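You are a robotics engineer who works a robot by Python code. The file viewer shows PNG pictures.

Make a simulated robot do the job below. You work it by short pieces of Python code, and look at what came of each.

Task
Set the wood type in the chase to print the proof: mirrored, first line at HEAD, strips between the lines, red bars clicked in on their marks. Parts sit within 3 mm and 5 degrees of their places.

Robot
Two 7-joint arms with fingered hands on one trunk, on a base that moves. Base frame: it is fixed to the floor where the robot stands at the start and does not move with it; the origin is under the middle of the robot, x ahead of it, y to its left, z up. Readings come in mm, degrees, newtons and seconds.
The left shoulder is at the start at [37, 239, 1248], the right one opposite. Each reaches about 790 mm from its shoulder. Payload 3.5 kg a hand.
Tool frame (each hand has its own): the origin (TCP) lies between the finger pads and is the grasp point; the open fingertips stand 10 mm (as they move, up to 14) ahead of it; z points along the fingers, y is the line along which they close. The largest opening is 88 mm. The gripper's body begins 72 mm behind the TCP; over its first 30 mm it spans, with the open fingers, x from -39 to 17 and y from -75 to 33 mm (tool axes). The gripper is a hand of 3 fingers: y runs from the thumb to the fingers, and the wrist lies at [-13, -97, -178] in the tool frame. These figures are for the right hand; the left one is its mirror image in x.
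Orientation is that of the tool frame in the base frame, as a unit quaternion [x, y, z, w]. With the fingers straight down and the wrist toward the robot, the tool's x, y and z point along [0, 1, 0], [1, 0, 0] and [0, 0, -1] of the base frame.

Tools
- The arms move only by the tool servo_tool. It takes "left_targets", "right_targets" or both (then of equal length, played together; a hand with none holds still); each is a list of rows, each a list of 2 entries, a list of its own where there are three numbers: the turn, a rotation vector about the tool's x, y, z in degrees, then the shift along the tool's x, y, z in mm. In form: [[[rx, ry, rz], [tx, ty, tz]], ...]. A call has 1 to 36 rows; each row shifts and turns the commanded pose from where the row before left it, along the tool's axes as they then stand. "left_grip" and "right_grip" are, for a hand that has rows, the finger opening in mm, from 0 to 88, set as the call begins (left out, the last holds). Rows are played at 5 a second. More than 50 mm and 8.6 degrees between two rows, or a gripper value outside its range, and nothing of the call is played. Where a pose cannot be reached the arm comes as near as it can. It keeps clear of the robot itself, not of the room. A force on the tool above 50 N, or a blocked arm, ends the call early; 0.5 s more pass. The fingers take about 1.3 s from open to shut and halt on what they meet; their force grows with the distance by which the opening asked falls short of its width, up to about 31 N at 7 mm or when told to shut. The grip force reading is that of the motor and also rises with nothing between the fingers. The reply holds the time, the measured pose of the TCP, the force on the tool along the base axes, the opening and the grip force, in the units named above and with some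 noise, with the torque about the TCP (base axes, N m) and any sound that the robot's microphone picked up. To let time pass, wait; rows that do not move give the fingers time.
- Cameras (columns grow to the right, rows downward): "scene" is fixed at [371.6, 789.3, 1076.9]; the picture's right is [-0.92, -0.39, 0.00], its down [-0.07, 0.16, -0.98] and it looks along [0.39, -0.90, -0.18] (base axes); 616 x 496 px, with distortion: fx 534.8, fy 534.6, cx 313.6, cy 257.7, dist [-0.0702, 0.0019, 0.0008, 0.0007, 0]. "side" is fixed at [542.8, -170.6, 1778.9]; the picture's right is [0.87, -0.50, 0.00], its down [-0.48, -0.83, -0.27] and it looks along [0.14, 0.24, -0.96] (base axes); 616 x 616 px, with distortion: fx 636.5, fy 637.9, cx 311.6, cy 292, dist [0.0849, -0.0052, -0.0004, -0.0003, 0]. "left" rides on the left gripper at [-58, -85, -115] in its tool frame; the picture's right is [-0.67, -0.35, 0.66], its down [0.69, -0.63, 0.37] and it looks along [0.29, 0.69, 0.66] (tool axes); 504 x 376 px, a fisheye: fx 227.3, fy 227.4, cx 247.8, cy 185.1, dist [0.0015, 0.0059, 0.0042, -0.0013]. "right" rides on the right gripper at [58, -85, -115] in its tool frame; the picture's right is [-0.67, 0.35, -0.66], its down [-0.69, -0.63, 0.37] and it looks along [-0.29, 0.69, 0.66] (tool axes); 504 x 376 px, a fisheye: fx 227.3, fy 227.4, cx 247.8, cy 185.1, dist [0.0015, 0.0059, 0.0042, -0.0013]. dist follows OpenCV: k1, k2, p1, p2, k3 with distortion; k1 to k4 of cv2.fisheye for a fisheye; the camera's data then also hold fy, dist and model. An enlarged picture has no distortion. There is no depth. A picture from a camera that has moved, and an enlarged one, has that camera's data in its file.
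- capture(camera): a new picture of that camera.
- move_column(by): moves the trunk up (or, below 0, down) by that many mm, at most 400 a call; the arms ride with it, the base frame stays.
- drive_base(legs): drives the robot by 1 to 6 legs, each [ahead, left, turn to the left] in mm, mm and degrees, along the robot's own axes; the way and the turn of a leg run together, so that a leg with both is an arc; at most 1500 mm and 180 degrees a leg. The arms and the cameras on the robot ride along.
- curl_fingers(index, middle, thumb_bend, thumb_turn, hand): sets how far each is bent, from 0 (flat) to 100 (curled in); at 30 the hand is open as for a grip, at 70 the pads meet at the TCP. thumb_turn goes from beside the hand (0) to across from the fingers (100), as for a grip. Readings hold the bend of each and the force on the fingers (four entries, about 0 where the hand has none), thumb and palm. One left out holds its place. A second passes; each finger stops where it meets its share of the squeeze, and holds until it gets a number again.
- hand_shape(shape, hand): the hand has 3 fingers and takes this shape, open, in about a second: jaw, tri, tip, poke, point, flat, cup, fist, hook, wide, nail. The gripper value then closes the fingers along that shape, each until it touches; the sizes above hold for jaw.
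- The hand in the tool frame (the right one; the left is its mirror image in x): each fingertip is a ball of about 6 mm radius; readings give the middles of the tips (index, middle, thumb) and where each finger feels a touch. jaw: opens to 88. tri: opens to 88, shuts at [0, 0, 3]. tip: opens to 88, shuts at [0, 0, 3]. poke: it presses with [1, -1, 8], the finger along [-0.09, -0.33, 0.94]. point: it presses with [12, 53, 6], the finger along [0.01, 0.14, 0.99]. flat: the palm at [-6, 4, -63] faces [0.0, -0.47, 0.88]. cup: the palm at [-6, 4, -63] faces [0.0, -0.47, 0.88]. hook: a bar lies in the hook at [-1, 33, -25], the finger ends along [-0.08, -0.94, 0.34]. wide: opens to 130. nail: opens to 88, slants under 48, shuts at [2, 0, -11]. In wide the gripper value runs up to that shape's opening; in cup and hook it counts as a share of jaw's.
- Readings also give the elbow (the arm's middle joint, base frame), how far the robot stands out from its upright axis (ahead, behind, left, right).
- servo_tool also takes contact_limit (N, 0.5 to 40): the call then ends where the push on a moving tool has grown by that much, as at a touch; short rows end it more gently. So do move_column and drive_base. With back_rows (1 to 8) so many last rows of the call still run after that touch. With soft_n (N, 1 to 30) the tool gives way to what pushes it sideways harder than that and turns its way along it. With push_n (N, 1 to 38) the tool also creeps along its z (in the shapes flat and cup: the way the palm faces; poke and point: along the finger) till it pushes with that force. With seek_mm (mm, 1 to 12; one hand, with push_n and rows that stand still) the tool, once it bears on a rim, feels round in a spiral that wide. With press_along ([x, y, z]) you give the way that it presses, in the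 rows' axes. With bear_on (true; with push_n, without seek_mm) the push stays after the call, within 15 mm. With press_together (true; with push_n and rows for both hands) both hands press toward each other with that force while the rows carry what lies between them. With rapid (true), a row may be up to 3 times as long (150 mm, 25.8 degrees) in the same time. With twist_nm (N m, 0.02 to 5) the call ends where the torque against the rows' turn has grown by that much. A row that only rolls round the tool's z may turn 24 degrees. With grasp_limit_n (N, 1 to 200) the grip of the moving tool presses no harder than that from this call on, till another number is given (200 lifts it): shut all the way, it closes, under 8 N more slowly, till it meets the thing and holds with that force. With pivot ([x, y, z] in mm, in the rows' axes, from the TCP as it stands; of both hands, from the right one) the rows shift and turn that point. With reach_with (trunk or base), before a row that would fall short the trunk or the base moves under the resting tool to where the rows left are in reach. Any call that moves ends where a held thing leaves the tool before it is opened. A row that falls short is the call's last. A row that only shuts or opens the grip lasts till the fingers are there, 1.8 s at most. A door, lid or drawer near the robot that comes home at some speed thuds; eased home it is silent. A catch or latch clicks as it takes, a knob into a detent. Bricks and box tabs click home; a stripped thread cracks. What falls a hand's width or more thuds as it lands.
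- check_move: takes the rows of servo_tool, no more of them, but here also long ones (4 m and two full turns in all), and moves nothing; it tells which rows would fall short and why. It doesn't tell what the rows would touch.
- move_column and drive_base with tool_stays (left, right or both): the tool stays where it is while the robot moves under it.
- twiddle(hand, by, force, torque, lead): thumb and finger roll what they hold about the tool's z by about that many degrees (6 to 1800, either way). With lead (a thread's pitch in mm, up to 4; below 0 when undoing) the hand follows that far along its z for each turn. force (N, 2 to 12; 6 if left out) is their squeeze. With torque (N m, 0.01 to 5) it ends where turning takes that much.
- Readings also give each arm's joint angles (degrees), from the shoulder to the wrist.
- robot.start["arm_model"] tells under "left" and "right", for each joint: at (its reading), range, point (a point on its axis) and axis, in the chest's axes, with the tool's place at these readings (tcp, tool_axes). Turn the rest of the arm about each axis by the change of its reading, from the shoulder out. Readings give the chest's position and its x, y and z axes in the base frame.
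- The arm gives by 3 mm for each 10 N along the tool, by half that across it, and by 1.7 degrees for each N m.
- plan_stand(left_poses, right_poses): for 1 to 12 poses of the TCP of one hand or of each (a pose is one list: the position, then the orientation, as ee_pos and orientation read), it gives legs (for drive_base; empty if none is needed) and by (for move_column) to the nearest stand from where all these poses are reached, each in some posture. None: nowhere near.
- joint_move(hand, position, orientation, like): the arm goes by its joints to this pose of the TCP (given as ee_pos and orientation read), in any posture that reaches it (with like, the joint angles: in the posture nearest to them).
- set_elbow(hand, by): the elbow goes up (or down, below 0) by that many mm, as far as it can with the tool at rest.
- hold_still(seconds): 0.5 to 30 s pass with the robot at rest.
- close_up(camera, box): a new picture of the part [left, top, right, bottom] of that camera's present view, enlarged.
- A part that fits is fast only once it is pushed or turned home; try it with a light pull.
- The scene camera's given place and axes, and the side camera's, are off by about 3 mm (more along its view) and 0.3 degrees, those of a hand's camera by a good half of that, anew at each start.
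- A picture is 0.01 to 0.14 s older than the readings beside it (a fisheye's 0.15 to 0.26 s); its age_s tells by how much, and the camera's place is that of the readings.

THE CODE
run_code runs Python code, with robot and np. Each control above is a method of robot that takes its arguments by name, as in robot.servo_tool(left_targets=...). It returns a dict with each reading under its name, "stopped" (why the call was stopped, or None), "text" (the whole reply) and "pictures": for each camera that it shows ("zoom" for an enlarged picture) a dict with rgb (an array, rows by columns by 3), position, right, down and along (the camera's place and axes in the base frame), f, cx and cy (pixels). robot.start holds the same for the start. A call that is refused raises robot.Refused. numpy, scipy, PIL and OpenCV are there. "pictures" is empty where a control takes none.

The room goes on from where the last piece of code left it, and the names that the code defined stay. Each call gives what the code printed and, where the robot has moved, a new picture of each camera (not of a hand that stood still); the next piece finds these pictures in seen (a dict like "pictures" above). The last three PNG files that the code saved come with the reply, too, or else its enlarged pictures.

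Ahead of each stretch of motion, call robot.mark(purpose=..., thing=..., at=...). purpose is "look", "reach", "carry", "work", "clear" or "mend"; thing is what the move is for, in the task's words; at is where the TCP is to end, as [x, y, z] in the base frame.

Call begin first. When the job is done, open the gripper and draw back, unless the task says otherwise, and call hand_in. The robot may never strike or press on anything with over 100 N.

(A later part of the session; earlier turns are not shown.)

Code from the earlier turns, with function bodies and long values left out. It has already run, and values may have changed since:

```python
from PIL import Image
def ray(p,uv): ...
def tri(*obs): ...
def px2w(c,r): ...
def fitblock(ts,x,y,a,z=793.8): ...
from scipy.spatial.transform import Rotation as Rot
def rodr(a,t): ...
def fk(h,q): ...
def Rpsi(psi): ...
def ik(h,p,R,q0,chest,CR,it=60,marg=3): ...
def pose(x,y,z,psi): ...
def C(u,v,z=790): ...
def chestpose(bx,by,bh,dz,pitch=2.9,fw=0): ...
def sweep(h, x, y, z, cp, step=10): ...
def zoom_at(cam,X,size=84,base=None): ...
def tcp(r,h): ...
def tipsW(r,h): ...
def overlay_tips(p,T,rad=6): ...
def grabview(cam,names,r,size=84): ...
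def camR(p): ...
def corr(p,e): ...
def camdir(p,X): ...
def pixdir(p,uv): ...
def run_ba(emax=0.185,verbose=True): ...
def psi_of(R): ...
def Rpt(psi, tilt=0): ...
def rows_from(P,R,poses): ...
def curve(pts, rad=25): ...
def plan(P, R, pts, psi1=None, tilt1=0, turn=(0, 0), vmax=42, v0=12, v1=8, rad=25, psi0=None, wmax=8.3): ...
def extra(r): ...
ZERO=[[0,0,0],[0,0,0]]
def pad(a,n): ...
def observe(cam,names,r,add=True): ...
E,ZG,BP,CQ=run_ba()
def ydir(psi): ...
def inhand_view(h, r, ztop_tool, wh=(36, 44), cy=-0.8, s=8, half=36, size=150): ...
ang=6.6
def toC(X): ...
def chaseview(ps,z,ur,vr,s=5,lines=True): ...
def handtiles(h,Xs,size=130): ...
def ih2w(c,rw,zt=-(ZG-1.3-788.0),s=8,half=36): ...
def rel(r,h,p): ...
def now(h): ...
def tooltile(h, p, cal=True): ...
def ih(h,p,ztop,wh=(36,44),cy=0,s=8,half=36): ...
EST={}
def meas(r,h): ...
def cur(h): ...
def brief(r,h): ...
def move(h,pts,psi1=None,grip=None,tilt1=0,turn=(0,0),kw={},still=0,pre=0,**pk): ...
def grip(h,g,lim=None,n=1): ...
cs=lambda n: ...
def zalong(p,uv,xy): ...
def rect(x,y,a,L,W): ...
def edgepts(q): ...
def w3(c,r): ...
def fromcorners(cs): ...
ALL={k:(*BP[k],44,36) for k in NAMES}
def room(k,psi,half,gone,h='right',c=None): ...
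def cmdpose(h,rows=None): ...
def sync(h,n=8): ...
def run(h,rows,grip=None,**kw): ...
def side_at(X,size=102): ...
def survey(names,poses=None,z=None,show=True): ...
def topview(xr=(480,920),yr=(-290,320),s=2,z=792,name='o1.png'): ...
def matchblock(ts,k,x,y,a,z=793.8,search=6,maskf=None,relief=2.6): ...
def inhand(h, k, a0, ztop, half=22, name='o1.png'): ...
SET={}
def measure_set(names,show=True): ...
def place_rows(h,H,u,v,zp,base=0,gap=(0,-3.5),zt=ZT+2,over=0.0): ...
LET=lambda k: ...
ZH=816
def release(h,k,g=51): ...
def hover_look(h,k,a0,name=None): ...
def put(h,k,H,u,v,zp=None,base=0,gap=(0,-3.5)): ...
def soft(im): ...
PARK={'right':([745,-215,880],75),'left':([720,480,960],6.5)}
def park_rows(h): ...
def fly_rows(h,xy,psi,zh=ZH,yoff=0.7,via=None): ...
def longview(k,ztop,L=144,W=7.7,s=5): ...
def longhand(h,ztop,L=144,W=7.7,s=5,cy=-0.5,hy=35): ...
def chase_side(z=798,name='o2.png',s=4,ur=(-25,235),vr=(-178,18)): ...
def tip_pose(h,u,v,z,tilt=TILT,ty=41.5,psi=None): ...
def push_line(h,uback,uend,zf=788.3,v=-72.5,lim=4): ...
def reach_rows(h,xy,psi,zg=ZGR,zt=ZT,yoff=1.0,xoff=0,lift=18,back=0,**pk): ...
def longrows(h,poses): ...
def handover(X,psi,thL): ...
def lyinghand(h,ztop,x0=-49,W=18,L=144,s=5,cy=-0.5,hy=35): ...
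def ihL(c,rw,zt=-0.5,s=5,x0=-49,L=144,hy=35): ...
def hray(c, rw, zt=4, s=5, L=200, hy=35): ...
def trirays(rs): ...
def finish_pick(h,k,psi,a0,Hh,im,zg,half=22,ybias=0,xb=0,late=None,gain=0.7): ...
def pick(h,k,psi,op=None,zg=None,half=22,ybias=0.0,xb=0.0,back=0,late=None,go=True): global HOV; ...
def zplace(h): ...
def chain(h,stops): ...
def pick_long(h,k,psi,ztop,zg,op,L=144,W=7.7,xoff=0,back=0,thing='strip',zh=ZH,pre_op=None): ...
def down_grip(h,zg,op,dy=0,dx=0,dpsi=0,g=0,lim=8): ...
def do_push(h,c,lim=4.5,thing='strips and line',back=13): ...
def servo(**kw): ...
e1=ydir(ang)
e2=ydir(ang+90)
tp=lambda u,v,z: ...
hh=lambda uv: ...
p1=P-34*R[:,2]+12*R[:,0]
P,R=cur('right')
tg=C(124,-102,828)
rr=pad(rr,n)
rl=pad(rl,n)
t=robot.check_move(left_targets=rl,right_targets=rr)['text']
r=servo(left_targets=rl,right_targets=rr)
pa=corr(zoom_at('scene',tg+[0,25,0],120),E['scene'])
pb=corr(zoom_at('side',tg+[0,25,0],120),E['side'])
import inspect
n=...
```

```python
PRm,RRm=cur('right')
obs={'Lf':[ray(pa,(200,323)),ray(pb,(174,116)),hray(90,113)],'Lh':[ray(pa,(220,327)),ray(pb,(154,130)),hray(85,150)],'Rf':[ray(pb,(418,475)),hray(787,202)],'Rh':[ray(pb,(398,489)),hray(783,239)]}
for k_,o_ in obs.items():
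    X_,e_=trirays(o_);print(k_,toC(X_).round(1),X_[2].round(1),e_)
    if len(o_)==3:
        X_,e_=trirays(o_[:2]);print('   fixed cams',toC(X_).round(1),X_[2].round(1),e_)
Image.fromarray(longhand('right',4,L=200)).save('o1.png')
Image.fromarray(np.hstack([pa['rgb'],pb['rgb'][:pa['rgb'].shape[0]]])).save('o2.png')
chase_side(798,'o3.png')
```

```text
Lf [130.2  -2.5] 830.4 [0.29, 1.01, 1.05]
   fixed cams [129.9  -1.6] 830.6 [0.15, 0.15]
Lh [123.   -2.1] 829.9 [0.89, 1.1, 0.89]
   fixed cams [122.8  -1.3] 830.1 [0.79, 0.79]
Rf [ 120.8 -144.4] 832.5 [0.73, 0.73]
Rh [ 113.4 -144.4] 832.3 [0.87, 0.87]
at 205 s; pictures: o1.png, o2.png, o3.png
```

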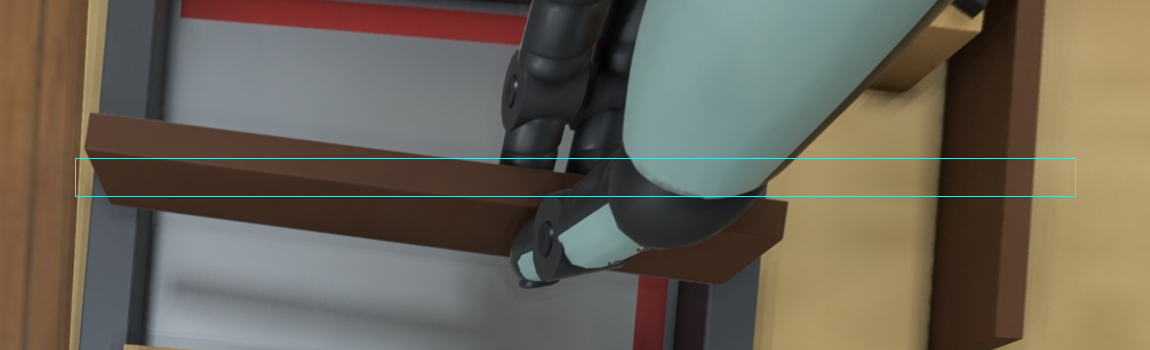

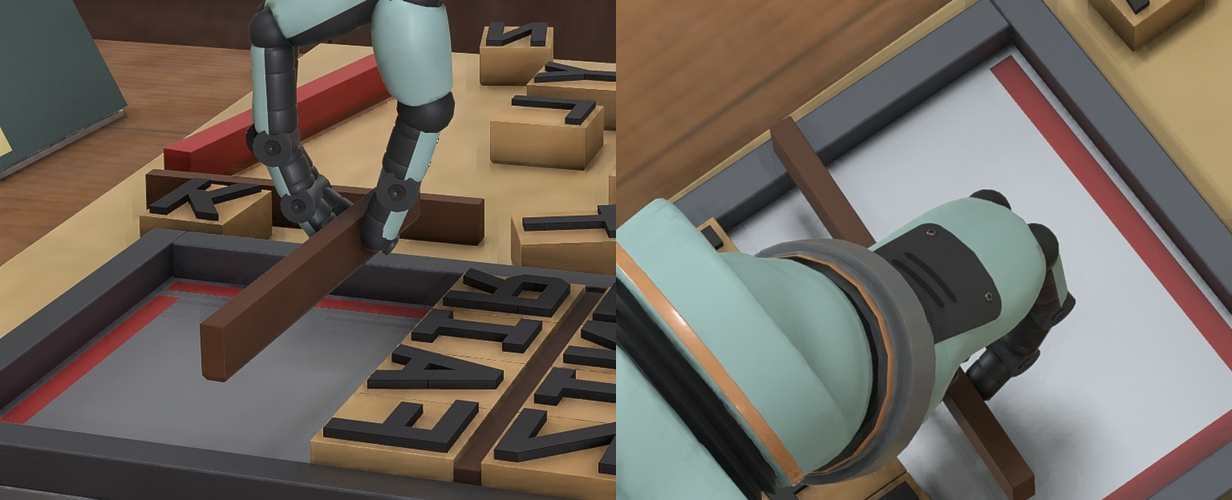

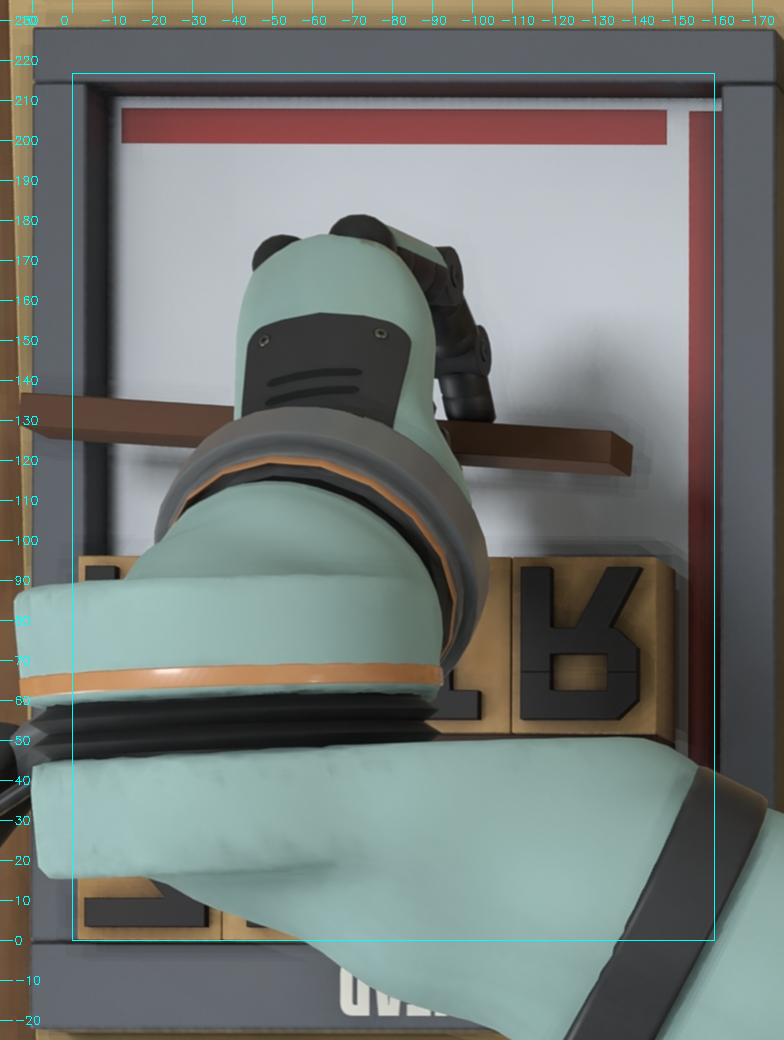

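```python
P,R=cur('right')
c0=C(121.8,-73.2,831.3)
Dq=Rot.from_rotvec(np.radians(3.7)*np.array([0,0,1.]))*Rot.from_rotvec(np.radians(0.7)*np.r_[e1[:2],0])
def posef(c,f=1):
    D=Rot.from_rotvec(Dq.as_rotvec()*f).as_matrix();return (c+D@(P-c0),D@R)
poses=[posef(C(122.2,-75,826),0.4),posef(C(122.5,-76.5,817),0.9),posef(C(122.5,-76.5,808)),posef(C(122.5,-76,802)),posef(C(122.5,-74.5,799)),posef(C(122.5,-73.2,797.5)),posef(C(122.5,-73,796.4))]
rows=rows_from(P,R,poses)
print(robot.check_move(right_targets=rows)['text'][:200])
robot.mark(purpose='carry',thing='strip',at=poses[-1][0].round().tolist())
r=run('right',rows+[ZERO]*2);print(r['right_mean force'],r['right_finger forces'],EST['right']['Pm'],cur('right')[0])
pa=corr(zoom_at('scene',C(122,-60,796),150),E['scene']);pb=side_at(C(122,-73,796),130)
Image.fromarray(np.hstack([pa['rgb'],pb['rgb'][:pa['rgb'].shape[0]]])).save('o2.png')
chase_side(795.7,'o3.png')
Image.fromarray(longhand('right',0,L=200)).save('o1.png')
```

```text
every row is in reach
right fingertips at the last pose, as now bent (base frame): [[713.0, 172.0, 792.0], [715.0, 158.0, 792.0], [698.0, 164.0, 793.0]]
t=207.1 right [708.19 164.66 792.75] C [ 126.55 -101.56] psi 14.8 inn [-0.63 -0.04  2.58] F [0.1, 1.0, 0.0] gap 4.9 gf 9.4 elbz 946.3  
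[-0.23, 0.45, 0.04] [5.1, 4.7, 0.0, 0.1, 9.7, 0.0] [707.55 164.63 795.33] [708.19 164.66 792.75]
at 207 s; pictures: scene, right, side, o2.png, o3.png, o1.png
```

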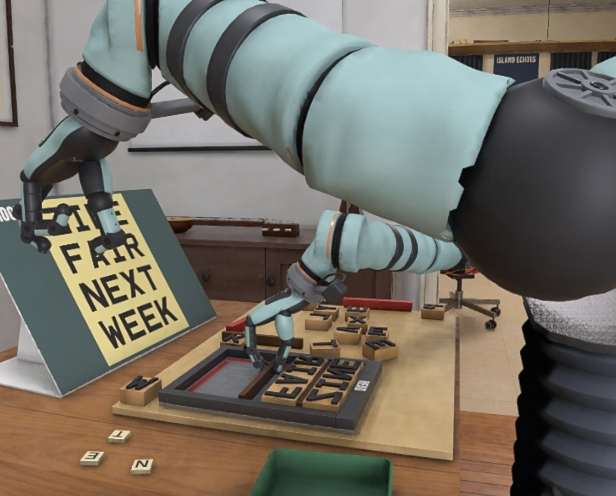

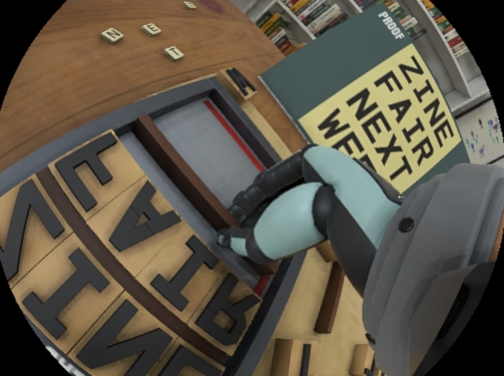

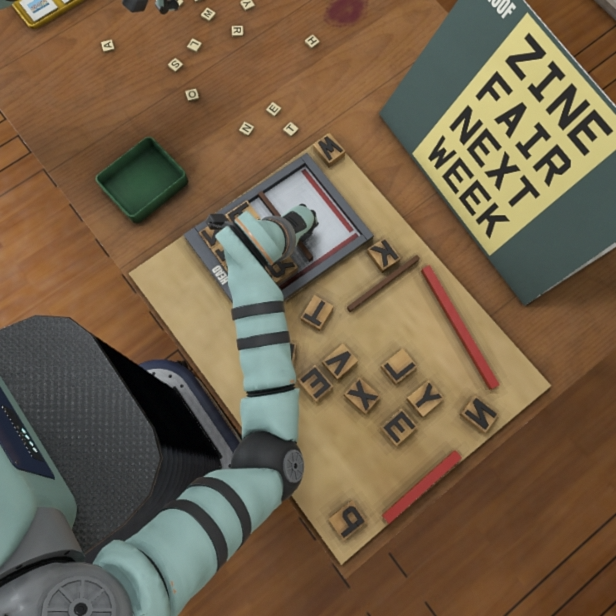

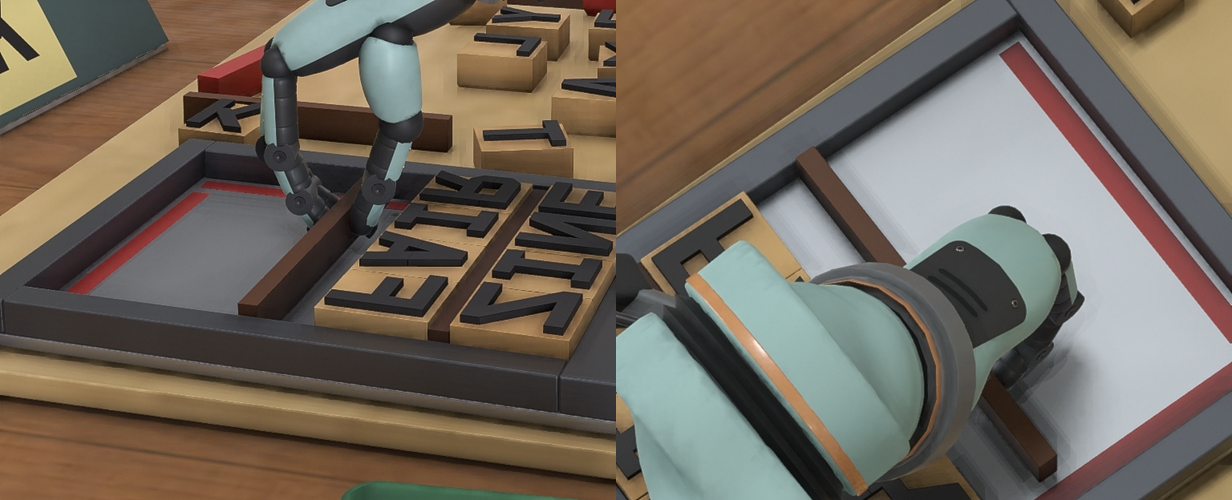

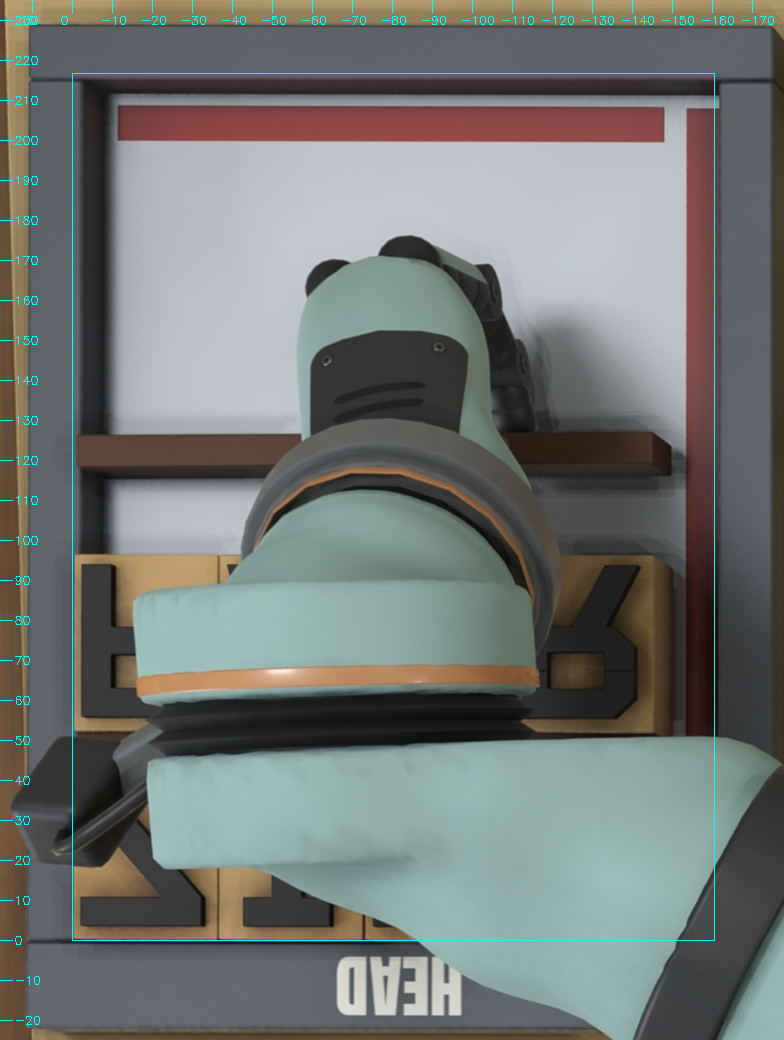

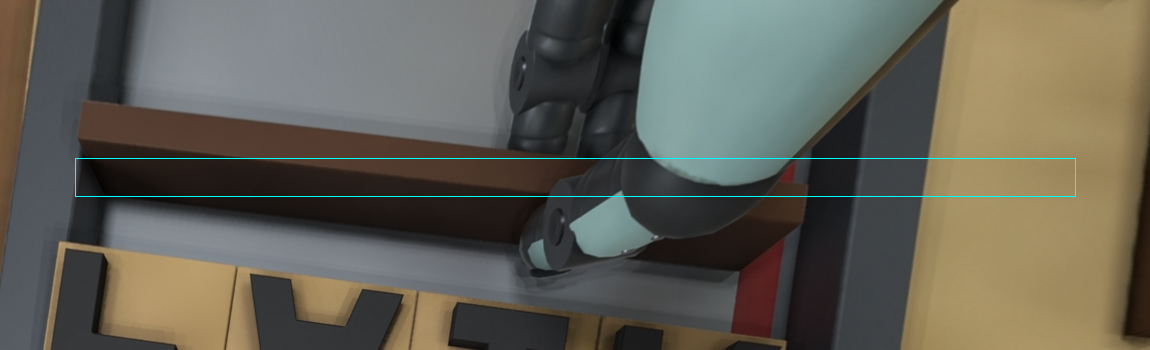

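```python
r=release('right','strip',15)
pa=corr(zoom_at('scene',C(122,-60,796),104),E['scene'])
Image.fromarray(pa['rgb']).save('o2.png')
Image.fromarray(longhand('right',0,L=200)).save('o1.png')
print(r['right_fingertips'])
survey(['E1','N2','X','T','Y','V','L','P','K','W']);
```

```text
t=208.4 right [708.19 164.66 792.75] C [ 126.55 -101.56] psi 14.8 inn [-0.63 -0.04  2.68] F [0.4, 0.1, 0.2] gap 14.2 gf 0.1 elbz 946.3  
   fingers [0.0, 0.0, 0.0, 0.0, 0.0, 0.1]
[[5.5, 11.7, 3.1], [-8.2, 13.7, 2.8], [1.0, -13.7, 3.7]]
  survey E1:[0.0, 0.0, 0.0]/0.14 N2:[0.0, 0.1, -0.1]/0.15 X:[0.0, 0.0, 0.0]/0.09 T:[-0.0, 0.1, 0.0]/0.10 Y:[-0.0, -0.1, 0.1]/0.09 V:[-0.0, 0.0, -0.1]/0.10 L:[-0.0, -0.0, 0.0]/0.10 P:[-0.0, 0.1, 0.0]/0.09 K:[0.0, 0.0, 0.1]/0.16 W:[-0.0, -0.1, 0.5]/0.19
at 208 s; pictures: scene, right, side, o2.png, o1.png
```

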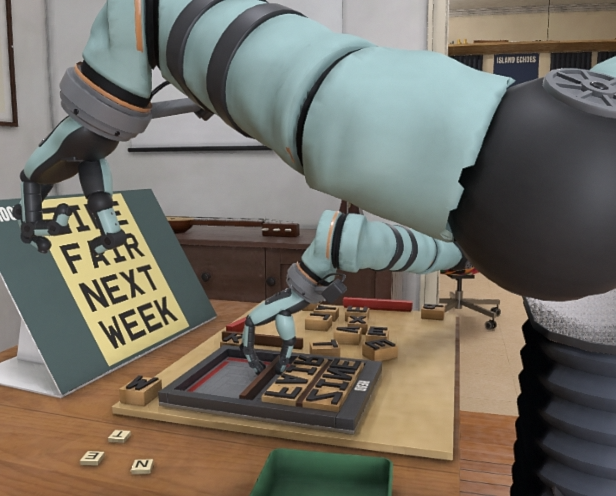

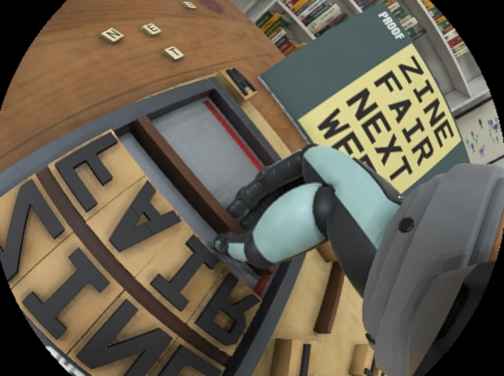

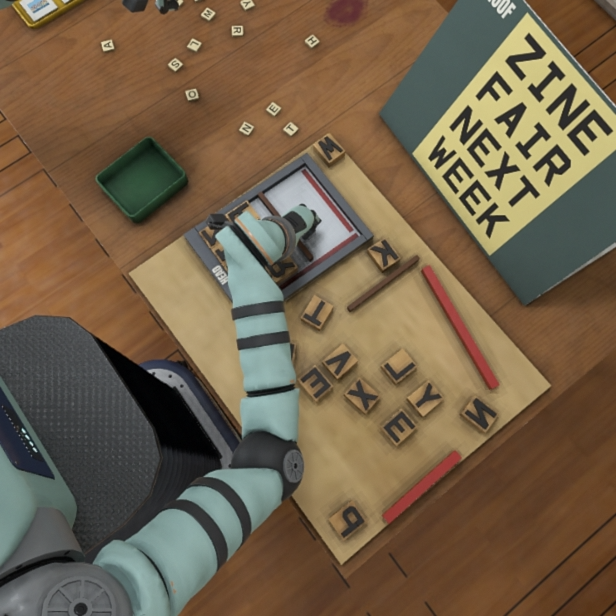

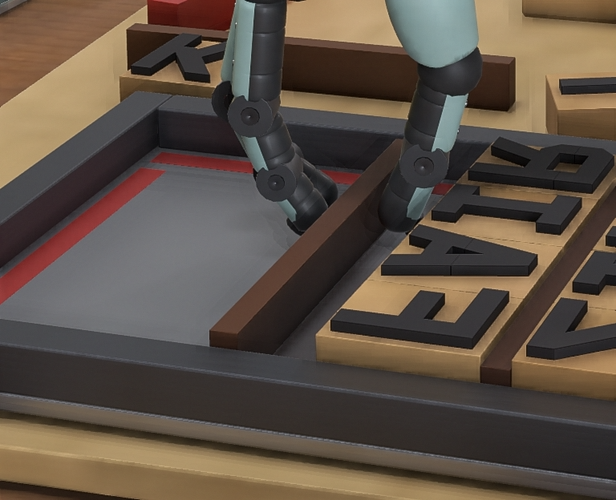

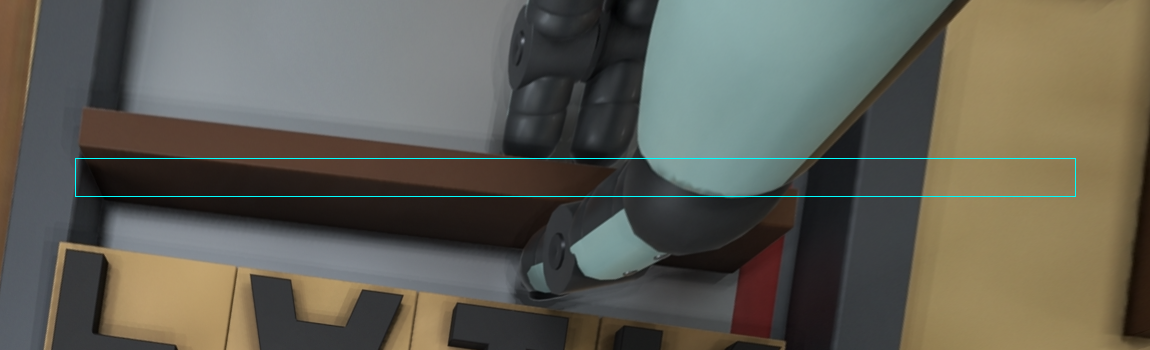

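```python
gone=['Z','I1','N1','E4','F','A','I2','R','S1','S3']
for k_ in ['T']: ALL[k_]=[*BP[k_],*ALL[k_][3:]]
print(ALL.keys());print(room('E1',100.5,18,gone))
P,R=cur('right')
print(chain('right',[(P+[0,0,45],14.8),([691,-177,840],100.5),([691,-177,790],100.5),([691,-177,840],100.5),(C(154,-70,840),96.6),(C(154,-70,797),96.6),(C(126,-62,797),96.6),(C(126,-62,840),96.6)]))
```

```text
dict_keys(['W', 'K', 'A', 'N1', 'N2', 'Z', 'I1', 'I2', 'E1', 'E2', 'E3', 'E4', 'F', 'R', 'X', 'T', 'L', 'Y', 'V', 'P', 'S1', 'S2', 'S3', 'chase', 'barL', 'barS'])
[(30.9, 'X'), (58.7, 'barS')]
every row is in reach
at 208 s; pictures: scene, side
```

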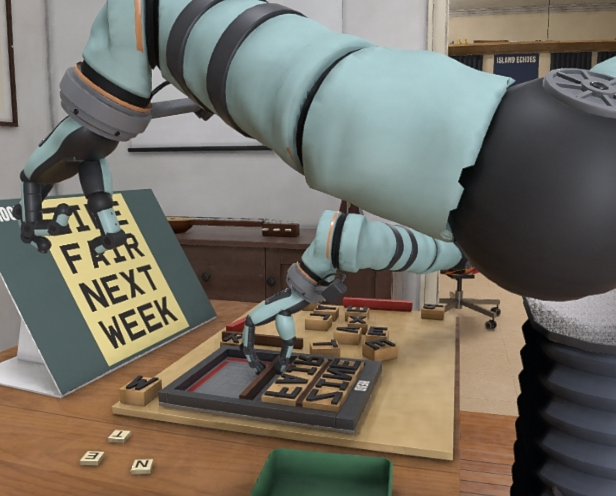

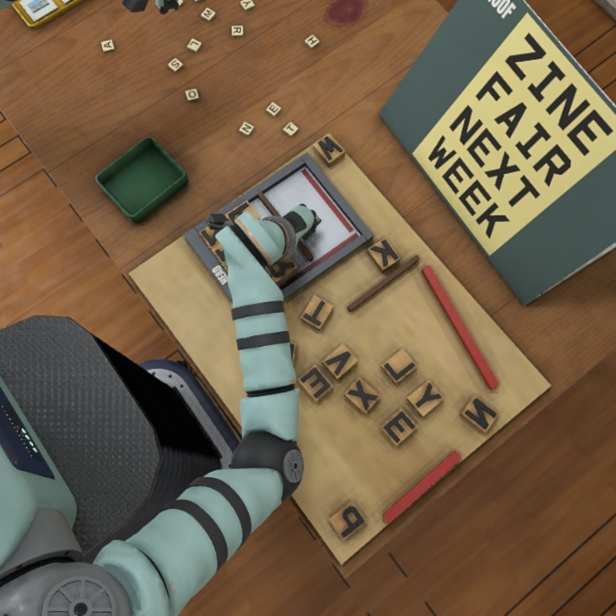

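```python
P,R=cur('right')
robot.mark(purpose='clear',thing='strip',at=(P+[0,0,17]).round().tolist())
r=run('right',rows_from(P,R,[(P+[0,0,6],R),(P+[0,0,17],R)]))
pick('right','E1',100.5,op=50,half=18,go=False)
chase_side(795.7,'o2.png');
```

```text
t=209.2 right [708.19 164.66 809.75] C [ 126.55 -101.56] psi 14.8 inn [-0.98 -0.    3.83] F [0.2, 0.0, -0.2] gap 14.1 gf 0.1 elbz 945.3  
  survey E1:[-0.0, 0.0, -0.0]/0.14
t=213.3 right [ 691.37 -177.08  816.  ] C [  70.57 -439.1 ] psi 100.5 inn [1.01 0.9  0.34] F [-0.1, 0.3, 0.4] gap 49.7 gf 0.1 elbz 1015.9  
  hover E1 [-3.96  0.96 -0.34] 0.14
at 213 s; pictures: scene, right, side, o1.png, o2.png
```

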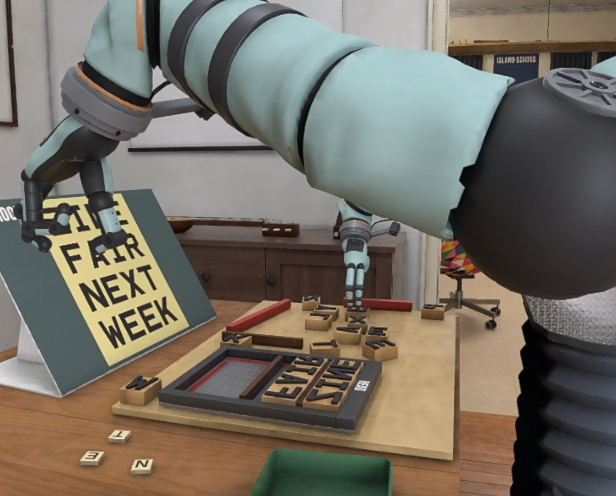

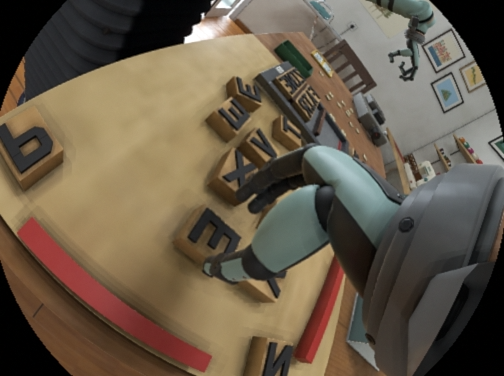

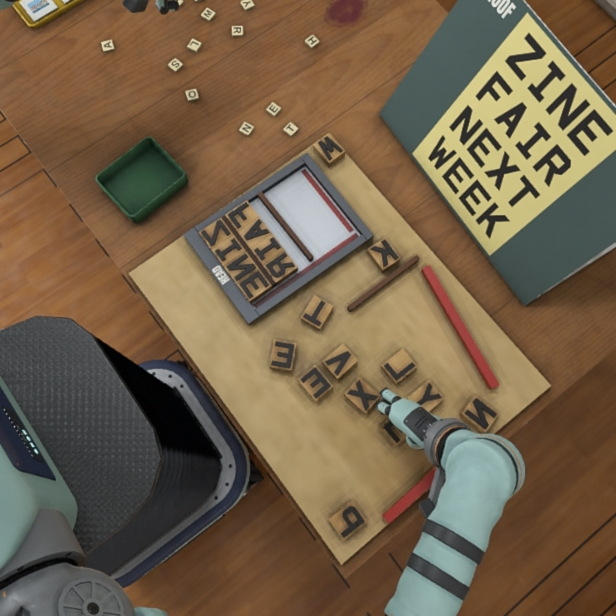

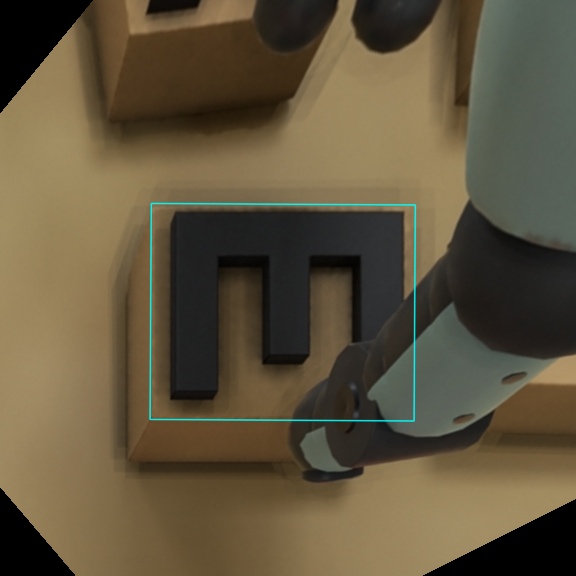

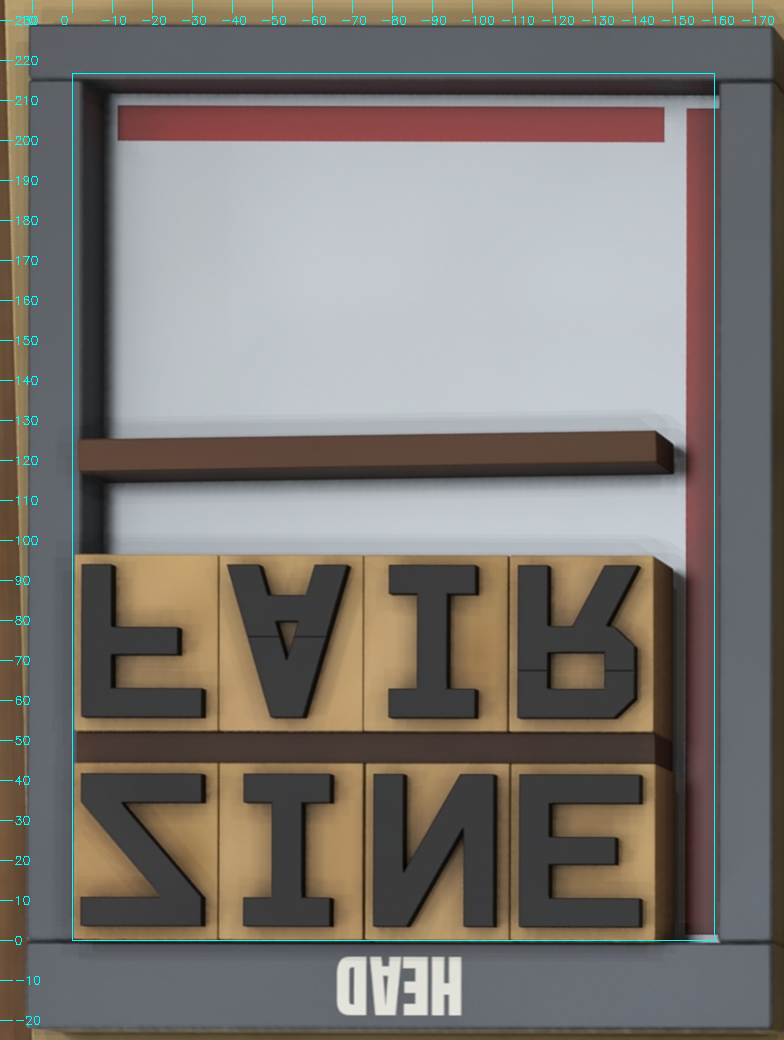

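```python
H=finish_pick(*HOV,gain=0.8);print(H,EST['right']['Pm'],zplace('right'))
```

```text
t=214.2 right [ 691.09 -179.78  790.5 ] C [  69.98 -441.76] psi 100.3 inn [1.49 0.73 0.67] F [-0.2, -0.4, -0.7] gap 49.7 gf 0.0 elbz 1003.7  
t=215.7 right [ 691.09 -179.78  790.5 ] C [  69.98 -441.76] psi 100.3 inn [1.42 0.69 0.85] F [0.2, 0.2, -0.6] gap 31.4 gf 10.2 elbz 1003.7  
   fingers [6.3, 3.1, 0.0, 0.1, 9.4, 0.0]
  inhand E1 [-0.83  0.   -0.85] 0.13
[-0.83  0.   -0.85] [ 692.51 -179.09  791.35] 797.7250631929292
at 216 s; pictures: scene, right, side, o1.png
```

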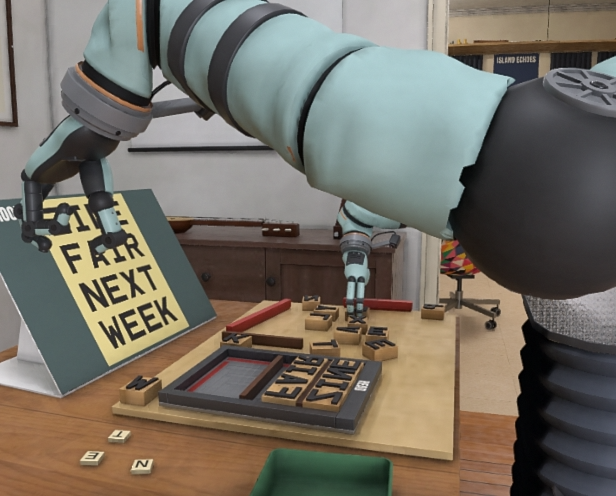

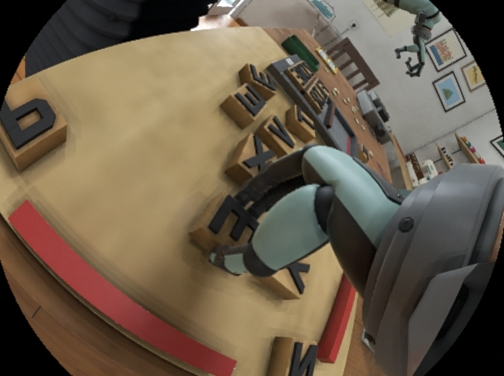

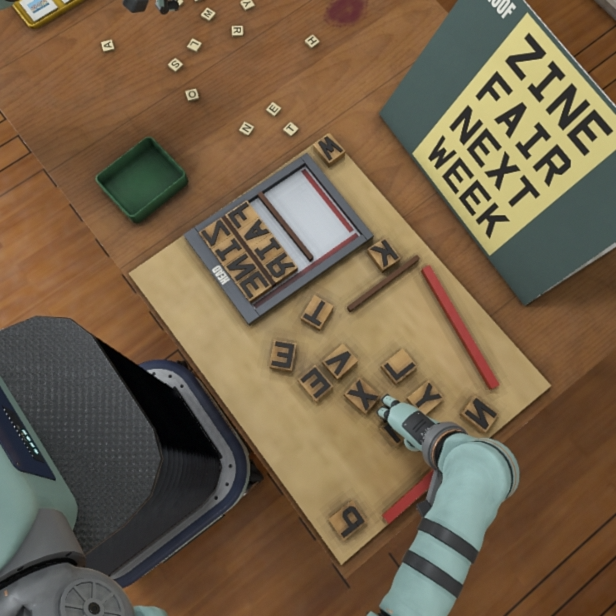

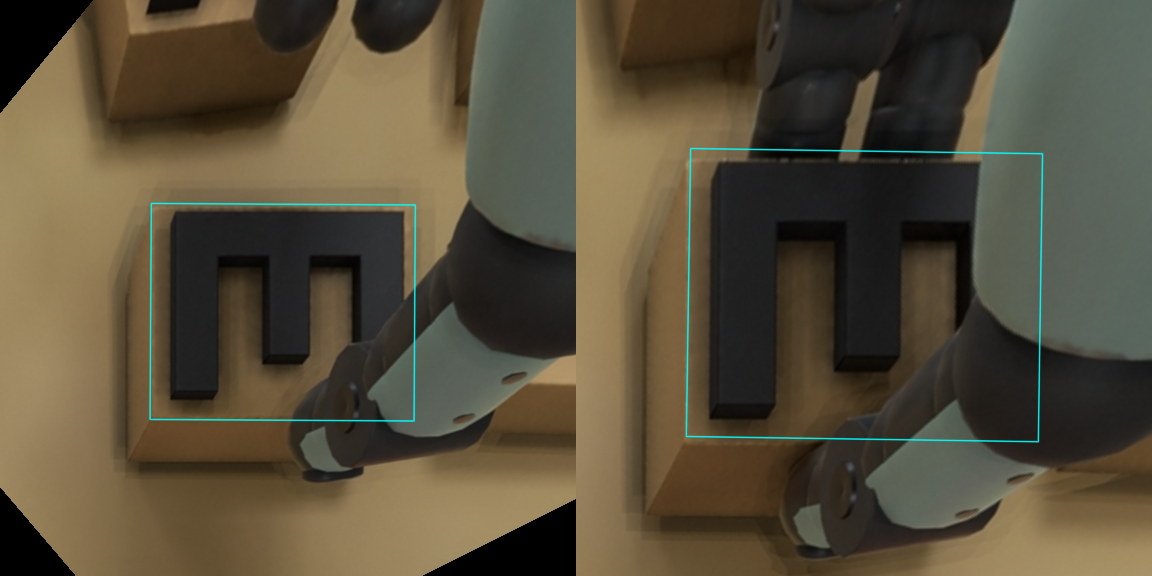

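```python
zb=EST['right']['Pm'][2]
r=put('right','E1',H,156,-66,zp=797.3,base=90,gap=(2,0));print('lift over board',EST['right']['Pm'][2]-zb)
chase_side(798,'o3.png');
```

```text
t=220.0 right [733.25 204.19 797.3 ] C [155.99 -65.17] psi 97.5 inn [-0.79  1.08  2.95] F [0.0, 0.1, 0.9] gap 31.1 gf 10.3 elbz 1030.5  
  mean F [0.11, 0.02, -0.13]
lift over board 8.897212767033466
at 220 s; pictures: scene, right, side, o2.png, o3.png
```

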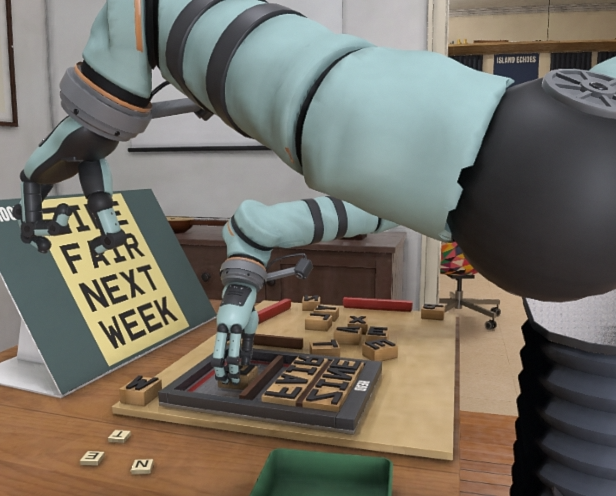

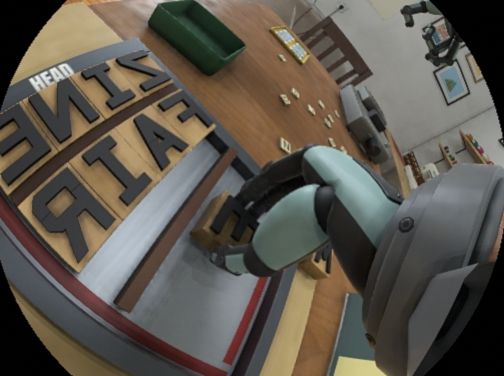

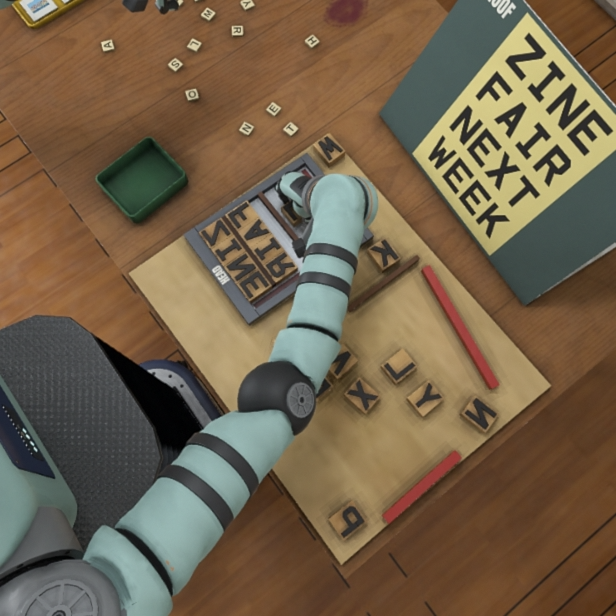

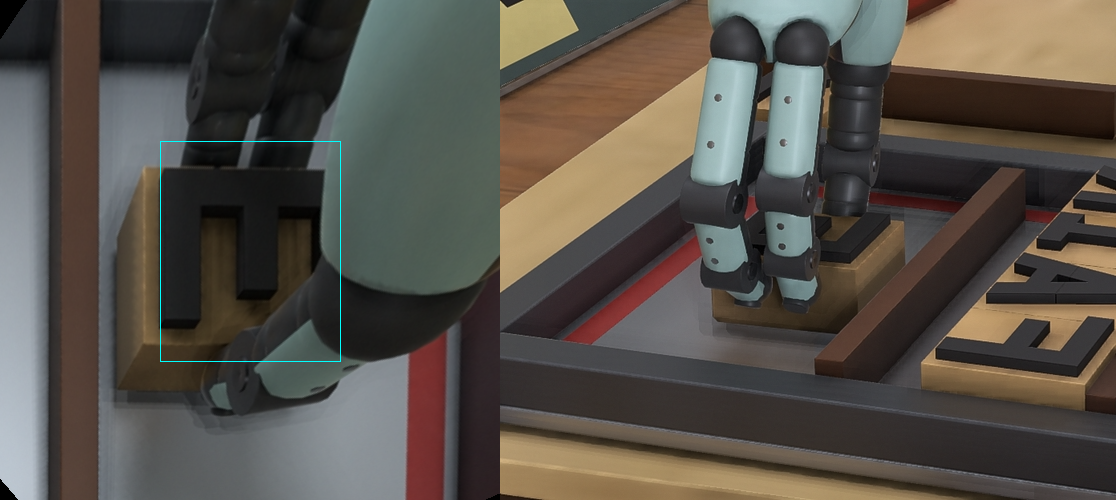

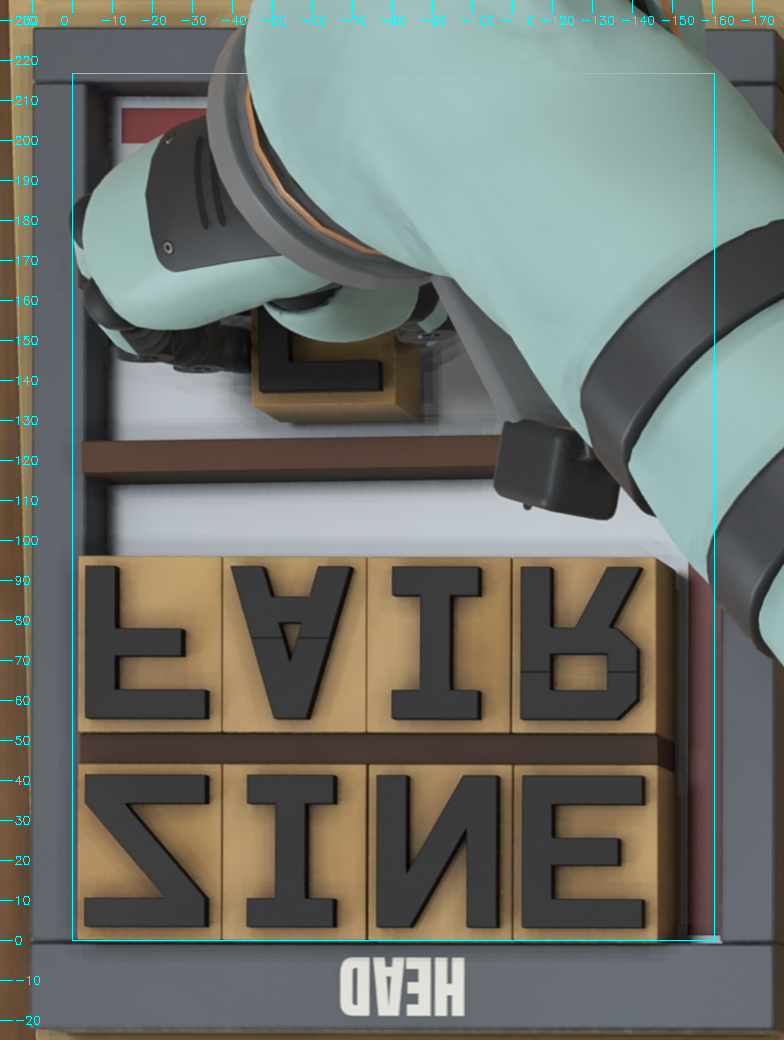

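```python
P,R=cur('right');e1v=np.r_[e1[:2],0];e2v=np.r_[e2[:2],0]
st=[(3,-1.6),(6.5,-2.3),(10,-2.3),(14,-2.3),(18,-2.3),(22,-2.3),(25.5,-2.3),(28,-2.3),(29.8,-2.3)]
poses=[(P-d*e1v+[0,0,z_]-min(d/6,1)*1.0*e2v,R) for d,z_ in st]
robot.mark(purpose='carry',thing='type block E',at=poses[-1][0].round().tolist())
r=run('right',rows_from(P,R,poses)+[ZERO]*2,contact_limit=4);print(r['right_mean force'],r['stopped'],EST['right']['Pm'][2]-zb)
c=cur('right')[0]
Image.fromarray(np.hstack([ih('right',zoom_at('right',c,170),0.5,wh=(44,36),cy=-0.8,s=5,half=50),zoom_at('scene',c,104)['rgb']])).save('o2.png')
chase_side(797,'o3.png');
```

```text
sync right [ 0.94  0.23 -0.41] [ 0.02 -0.08 -0.  ] rms 0.23
t=223.0 right [703.08 200.7  798.07] C [125.63 -65.17] psi 97.6 inn [-0.94 -0.23  0.41] F [3.5, 0.2, 1.0] gap 31.4 gf 10.2 elbz 1004.0 STOP stopped in row 11 (right hand): the force on the tool changed by as much as was asked; the commanded pose now lies on the row's line, as far along as the tool got 
[3.97, 0.29, -0.05] stopped in row 11 (right hand): the force on the tool changed by as much as was asked; the commanded pose now lies on the row's line, as far along as the tool got 7.129072250431477
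at 223 s; pictures: scene, right, side, o2.png, o3.png
```

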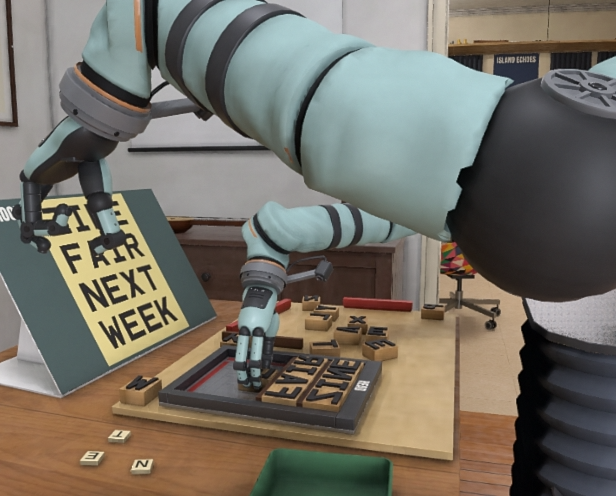

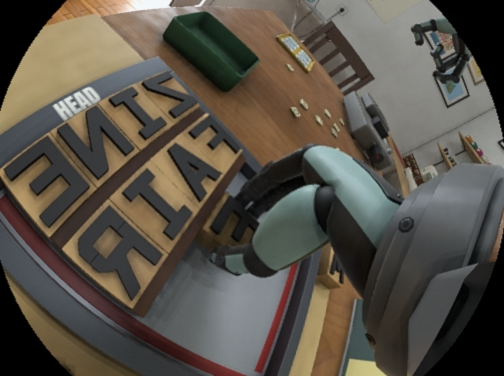

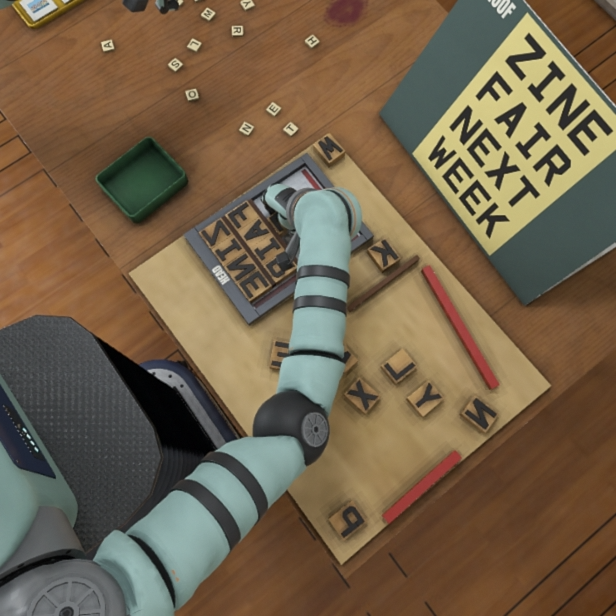

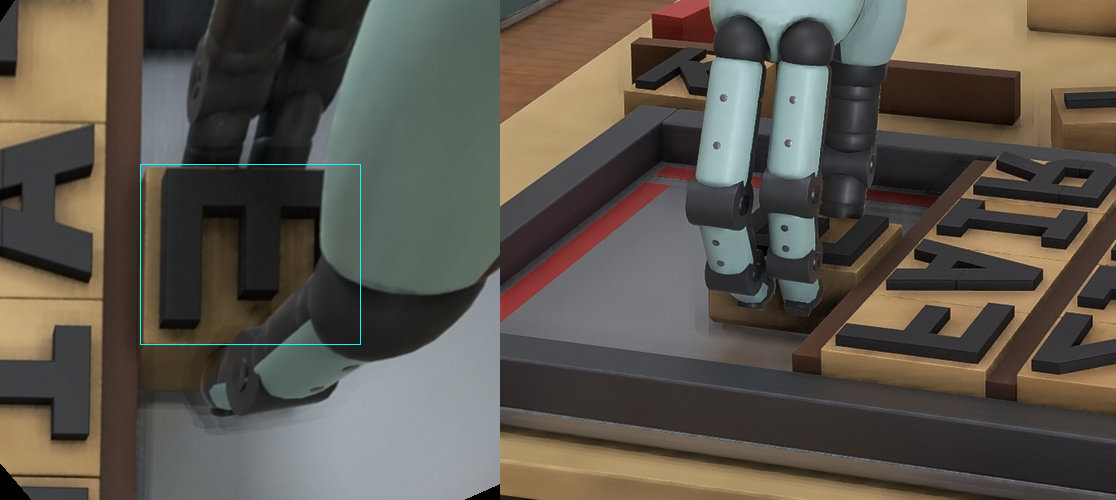

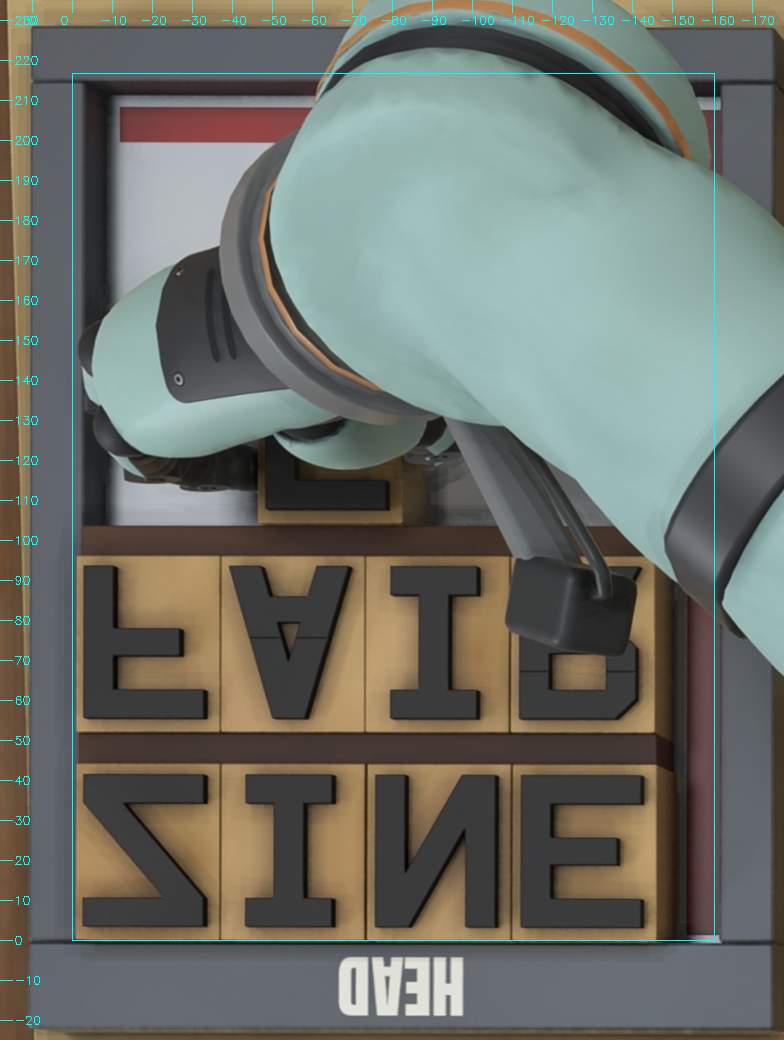

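```python
r=release('right','type block E',45);SET['E1']=np.array([126,-65,0.])
gone+=['E1'];print(room('N2',-69,22,gone))
P,R=cur('right')
rows,g=reach_rows('right',BP['N2'],-69,zg=ZH,zt=840,yoff=0.7,v1=4);print(len(rows),robot.check_move(right_targets=rows)['text'])
print(chain('right',[(P+[0,0,45],97),([760,0,840],15),([809,-221,840],-69),([809,-221,790],-69),([809,-221,840],-69),([770,0,840],-20),(C(148,-21,840),6.6),(C(148,-18,796),6.6)]))
```

```text
t=224.9 right [703.08 200.7  798.07] C [125.63 -65.17] psi 97.6 inn [-0.09 -0.56  0.06] F [0.1, -0.6, -0.9] gap 43.0 gf 0.1 elbz 1006.1  
   fingers [0.0, 0.0, 0.0, 0.1, 0.1, 0.0]
[(99, ''), (67.6, 'Y')]
23 every row is in reach
right fingertips at the last pose, as now bent (base frame): [[824.0, -247.0, 813.0], [810.0, -252.0, 812.0], [799.0, -195.0, 813.0]]
every row is in reach
at 225 s; pictures: scene, right, side
```

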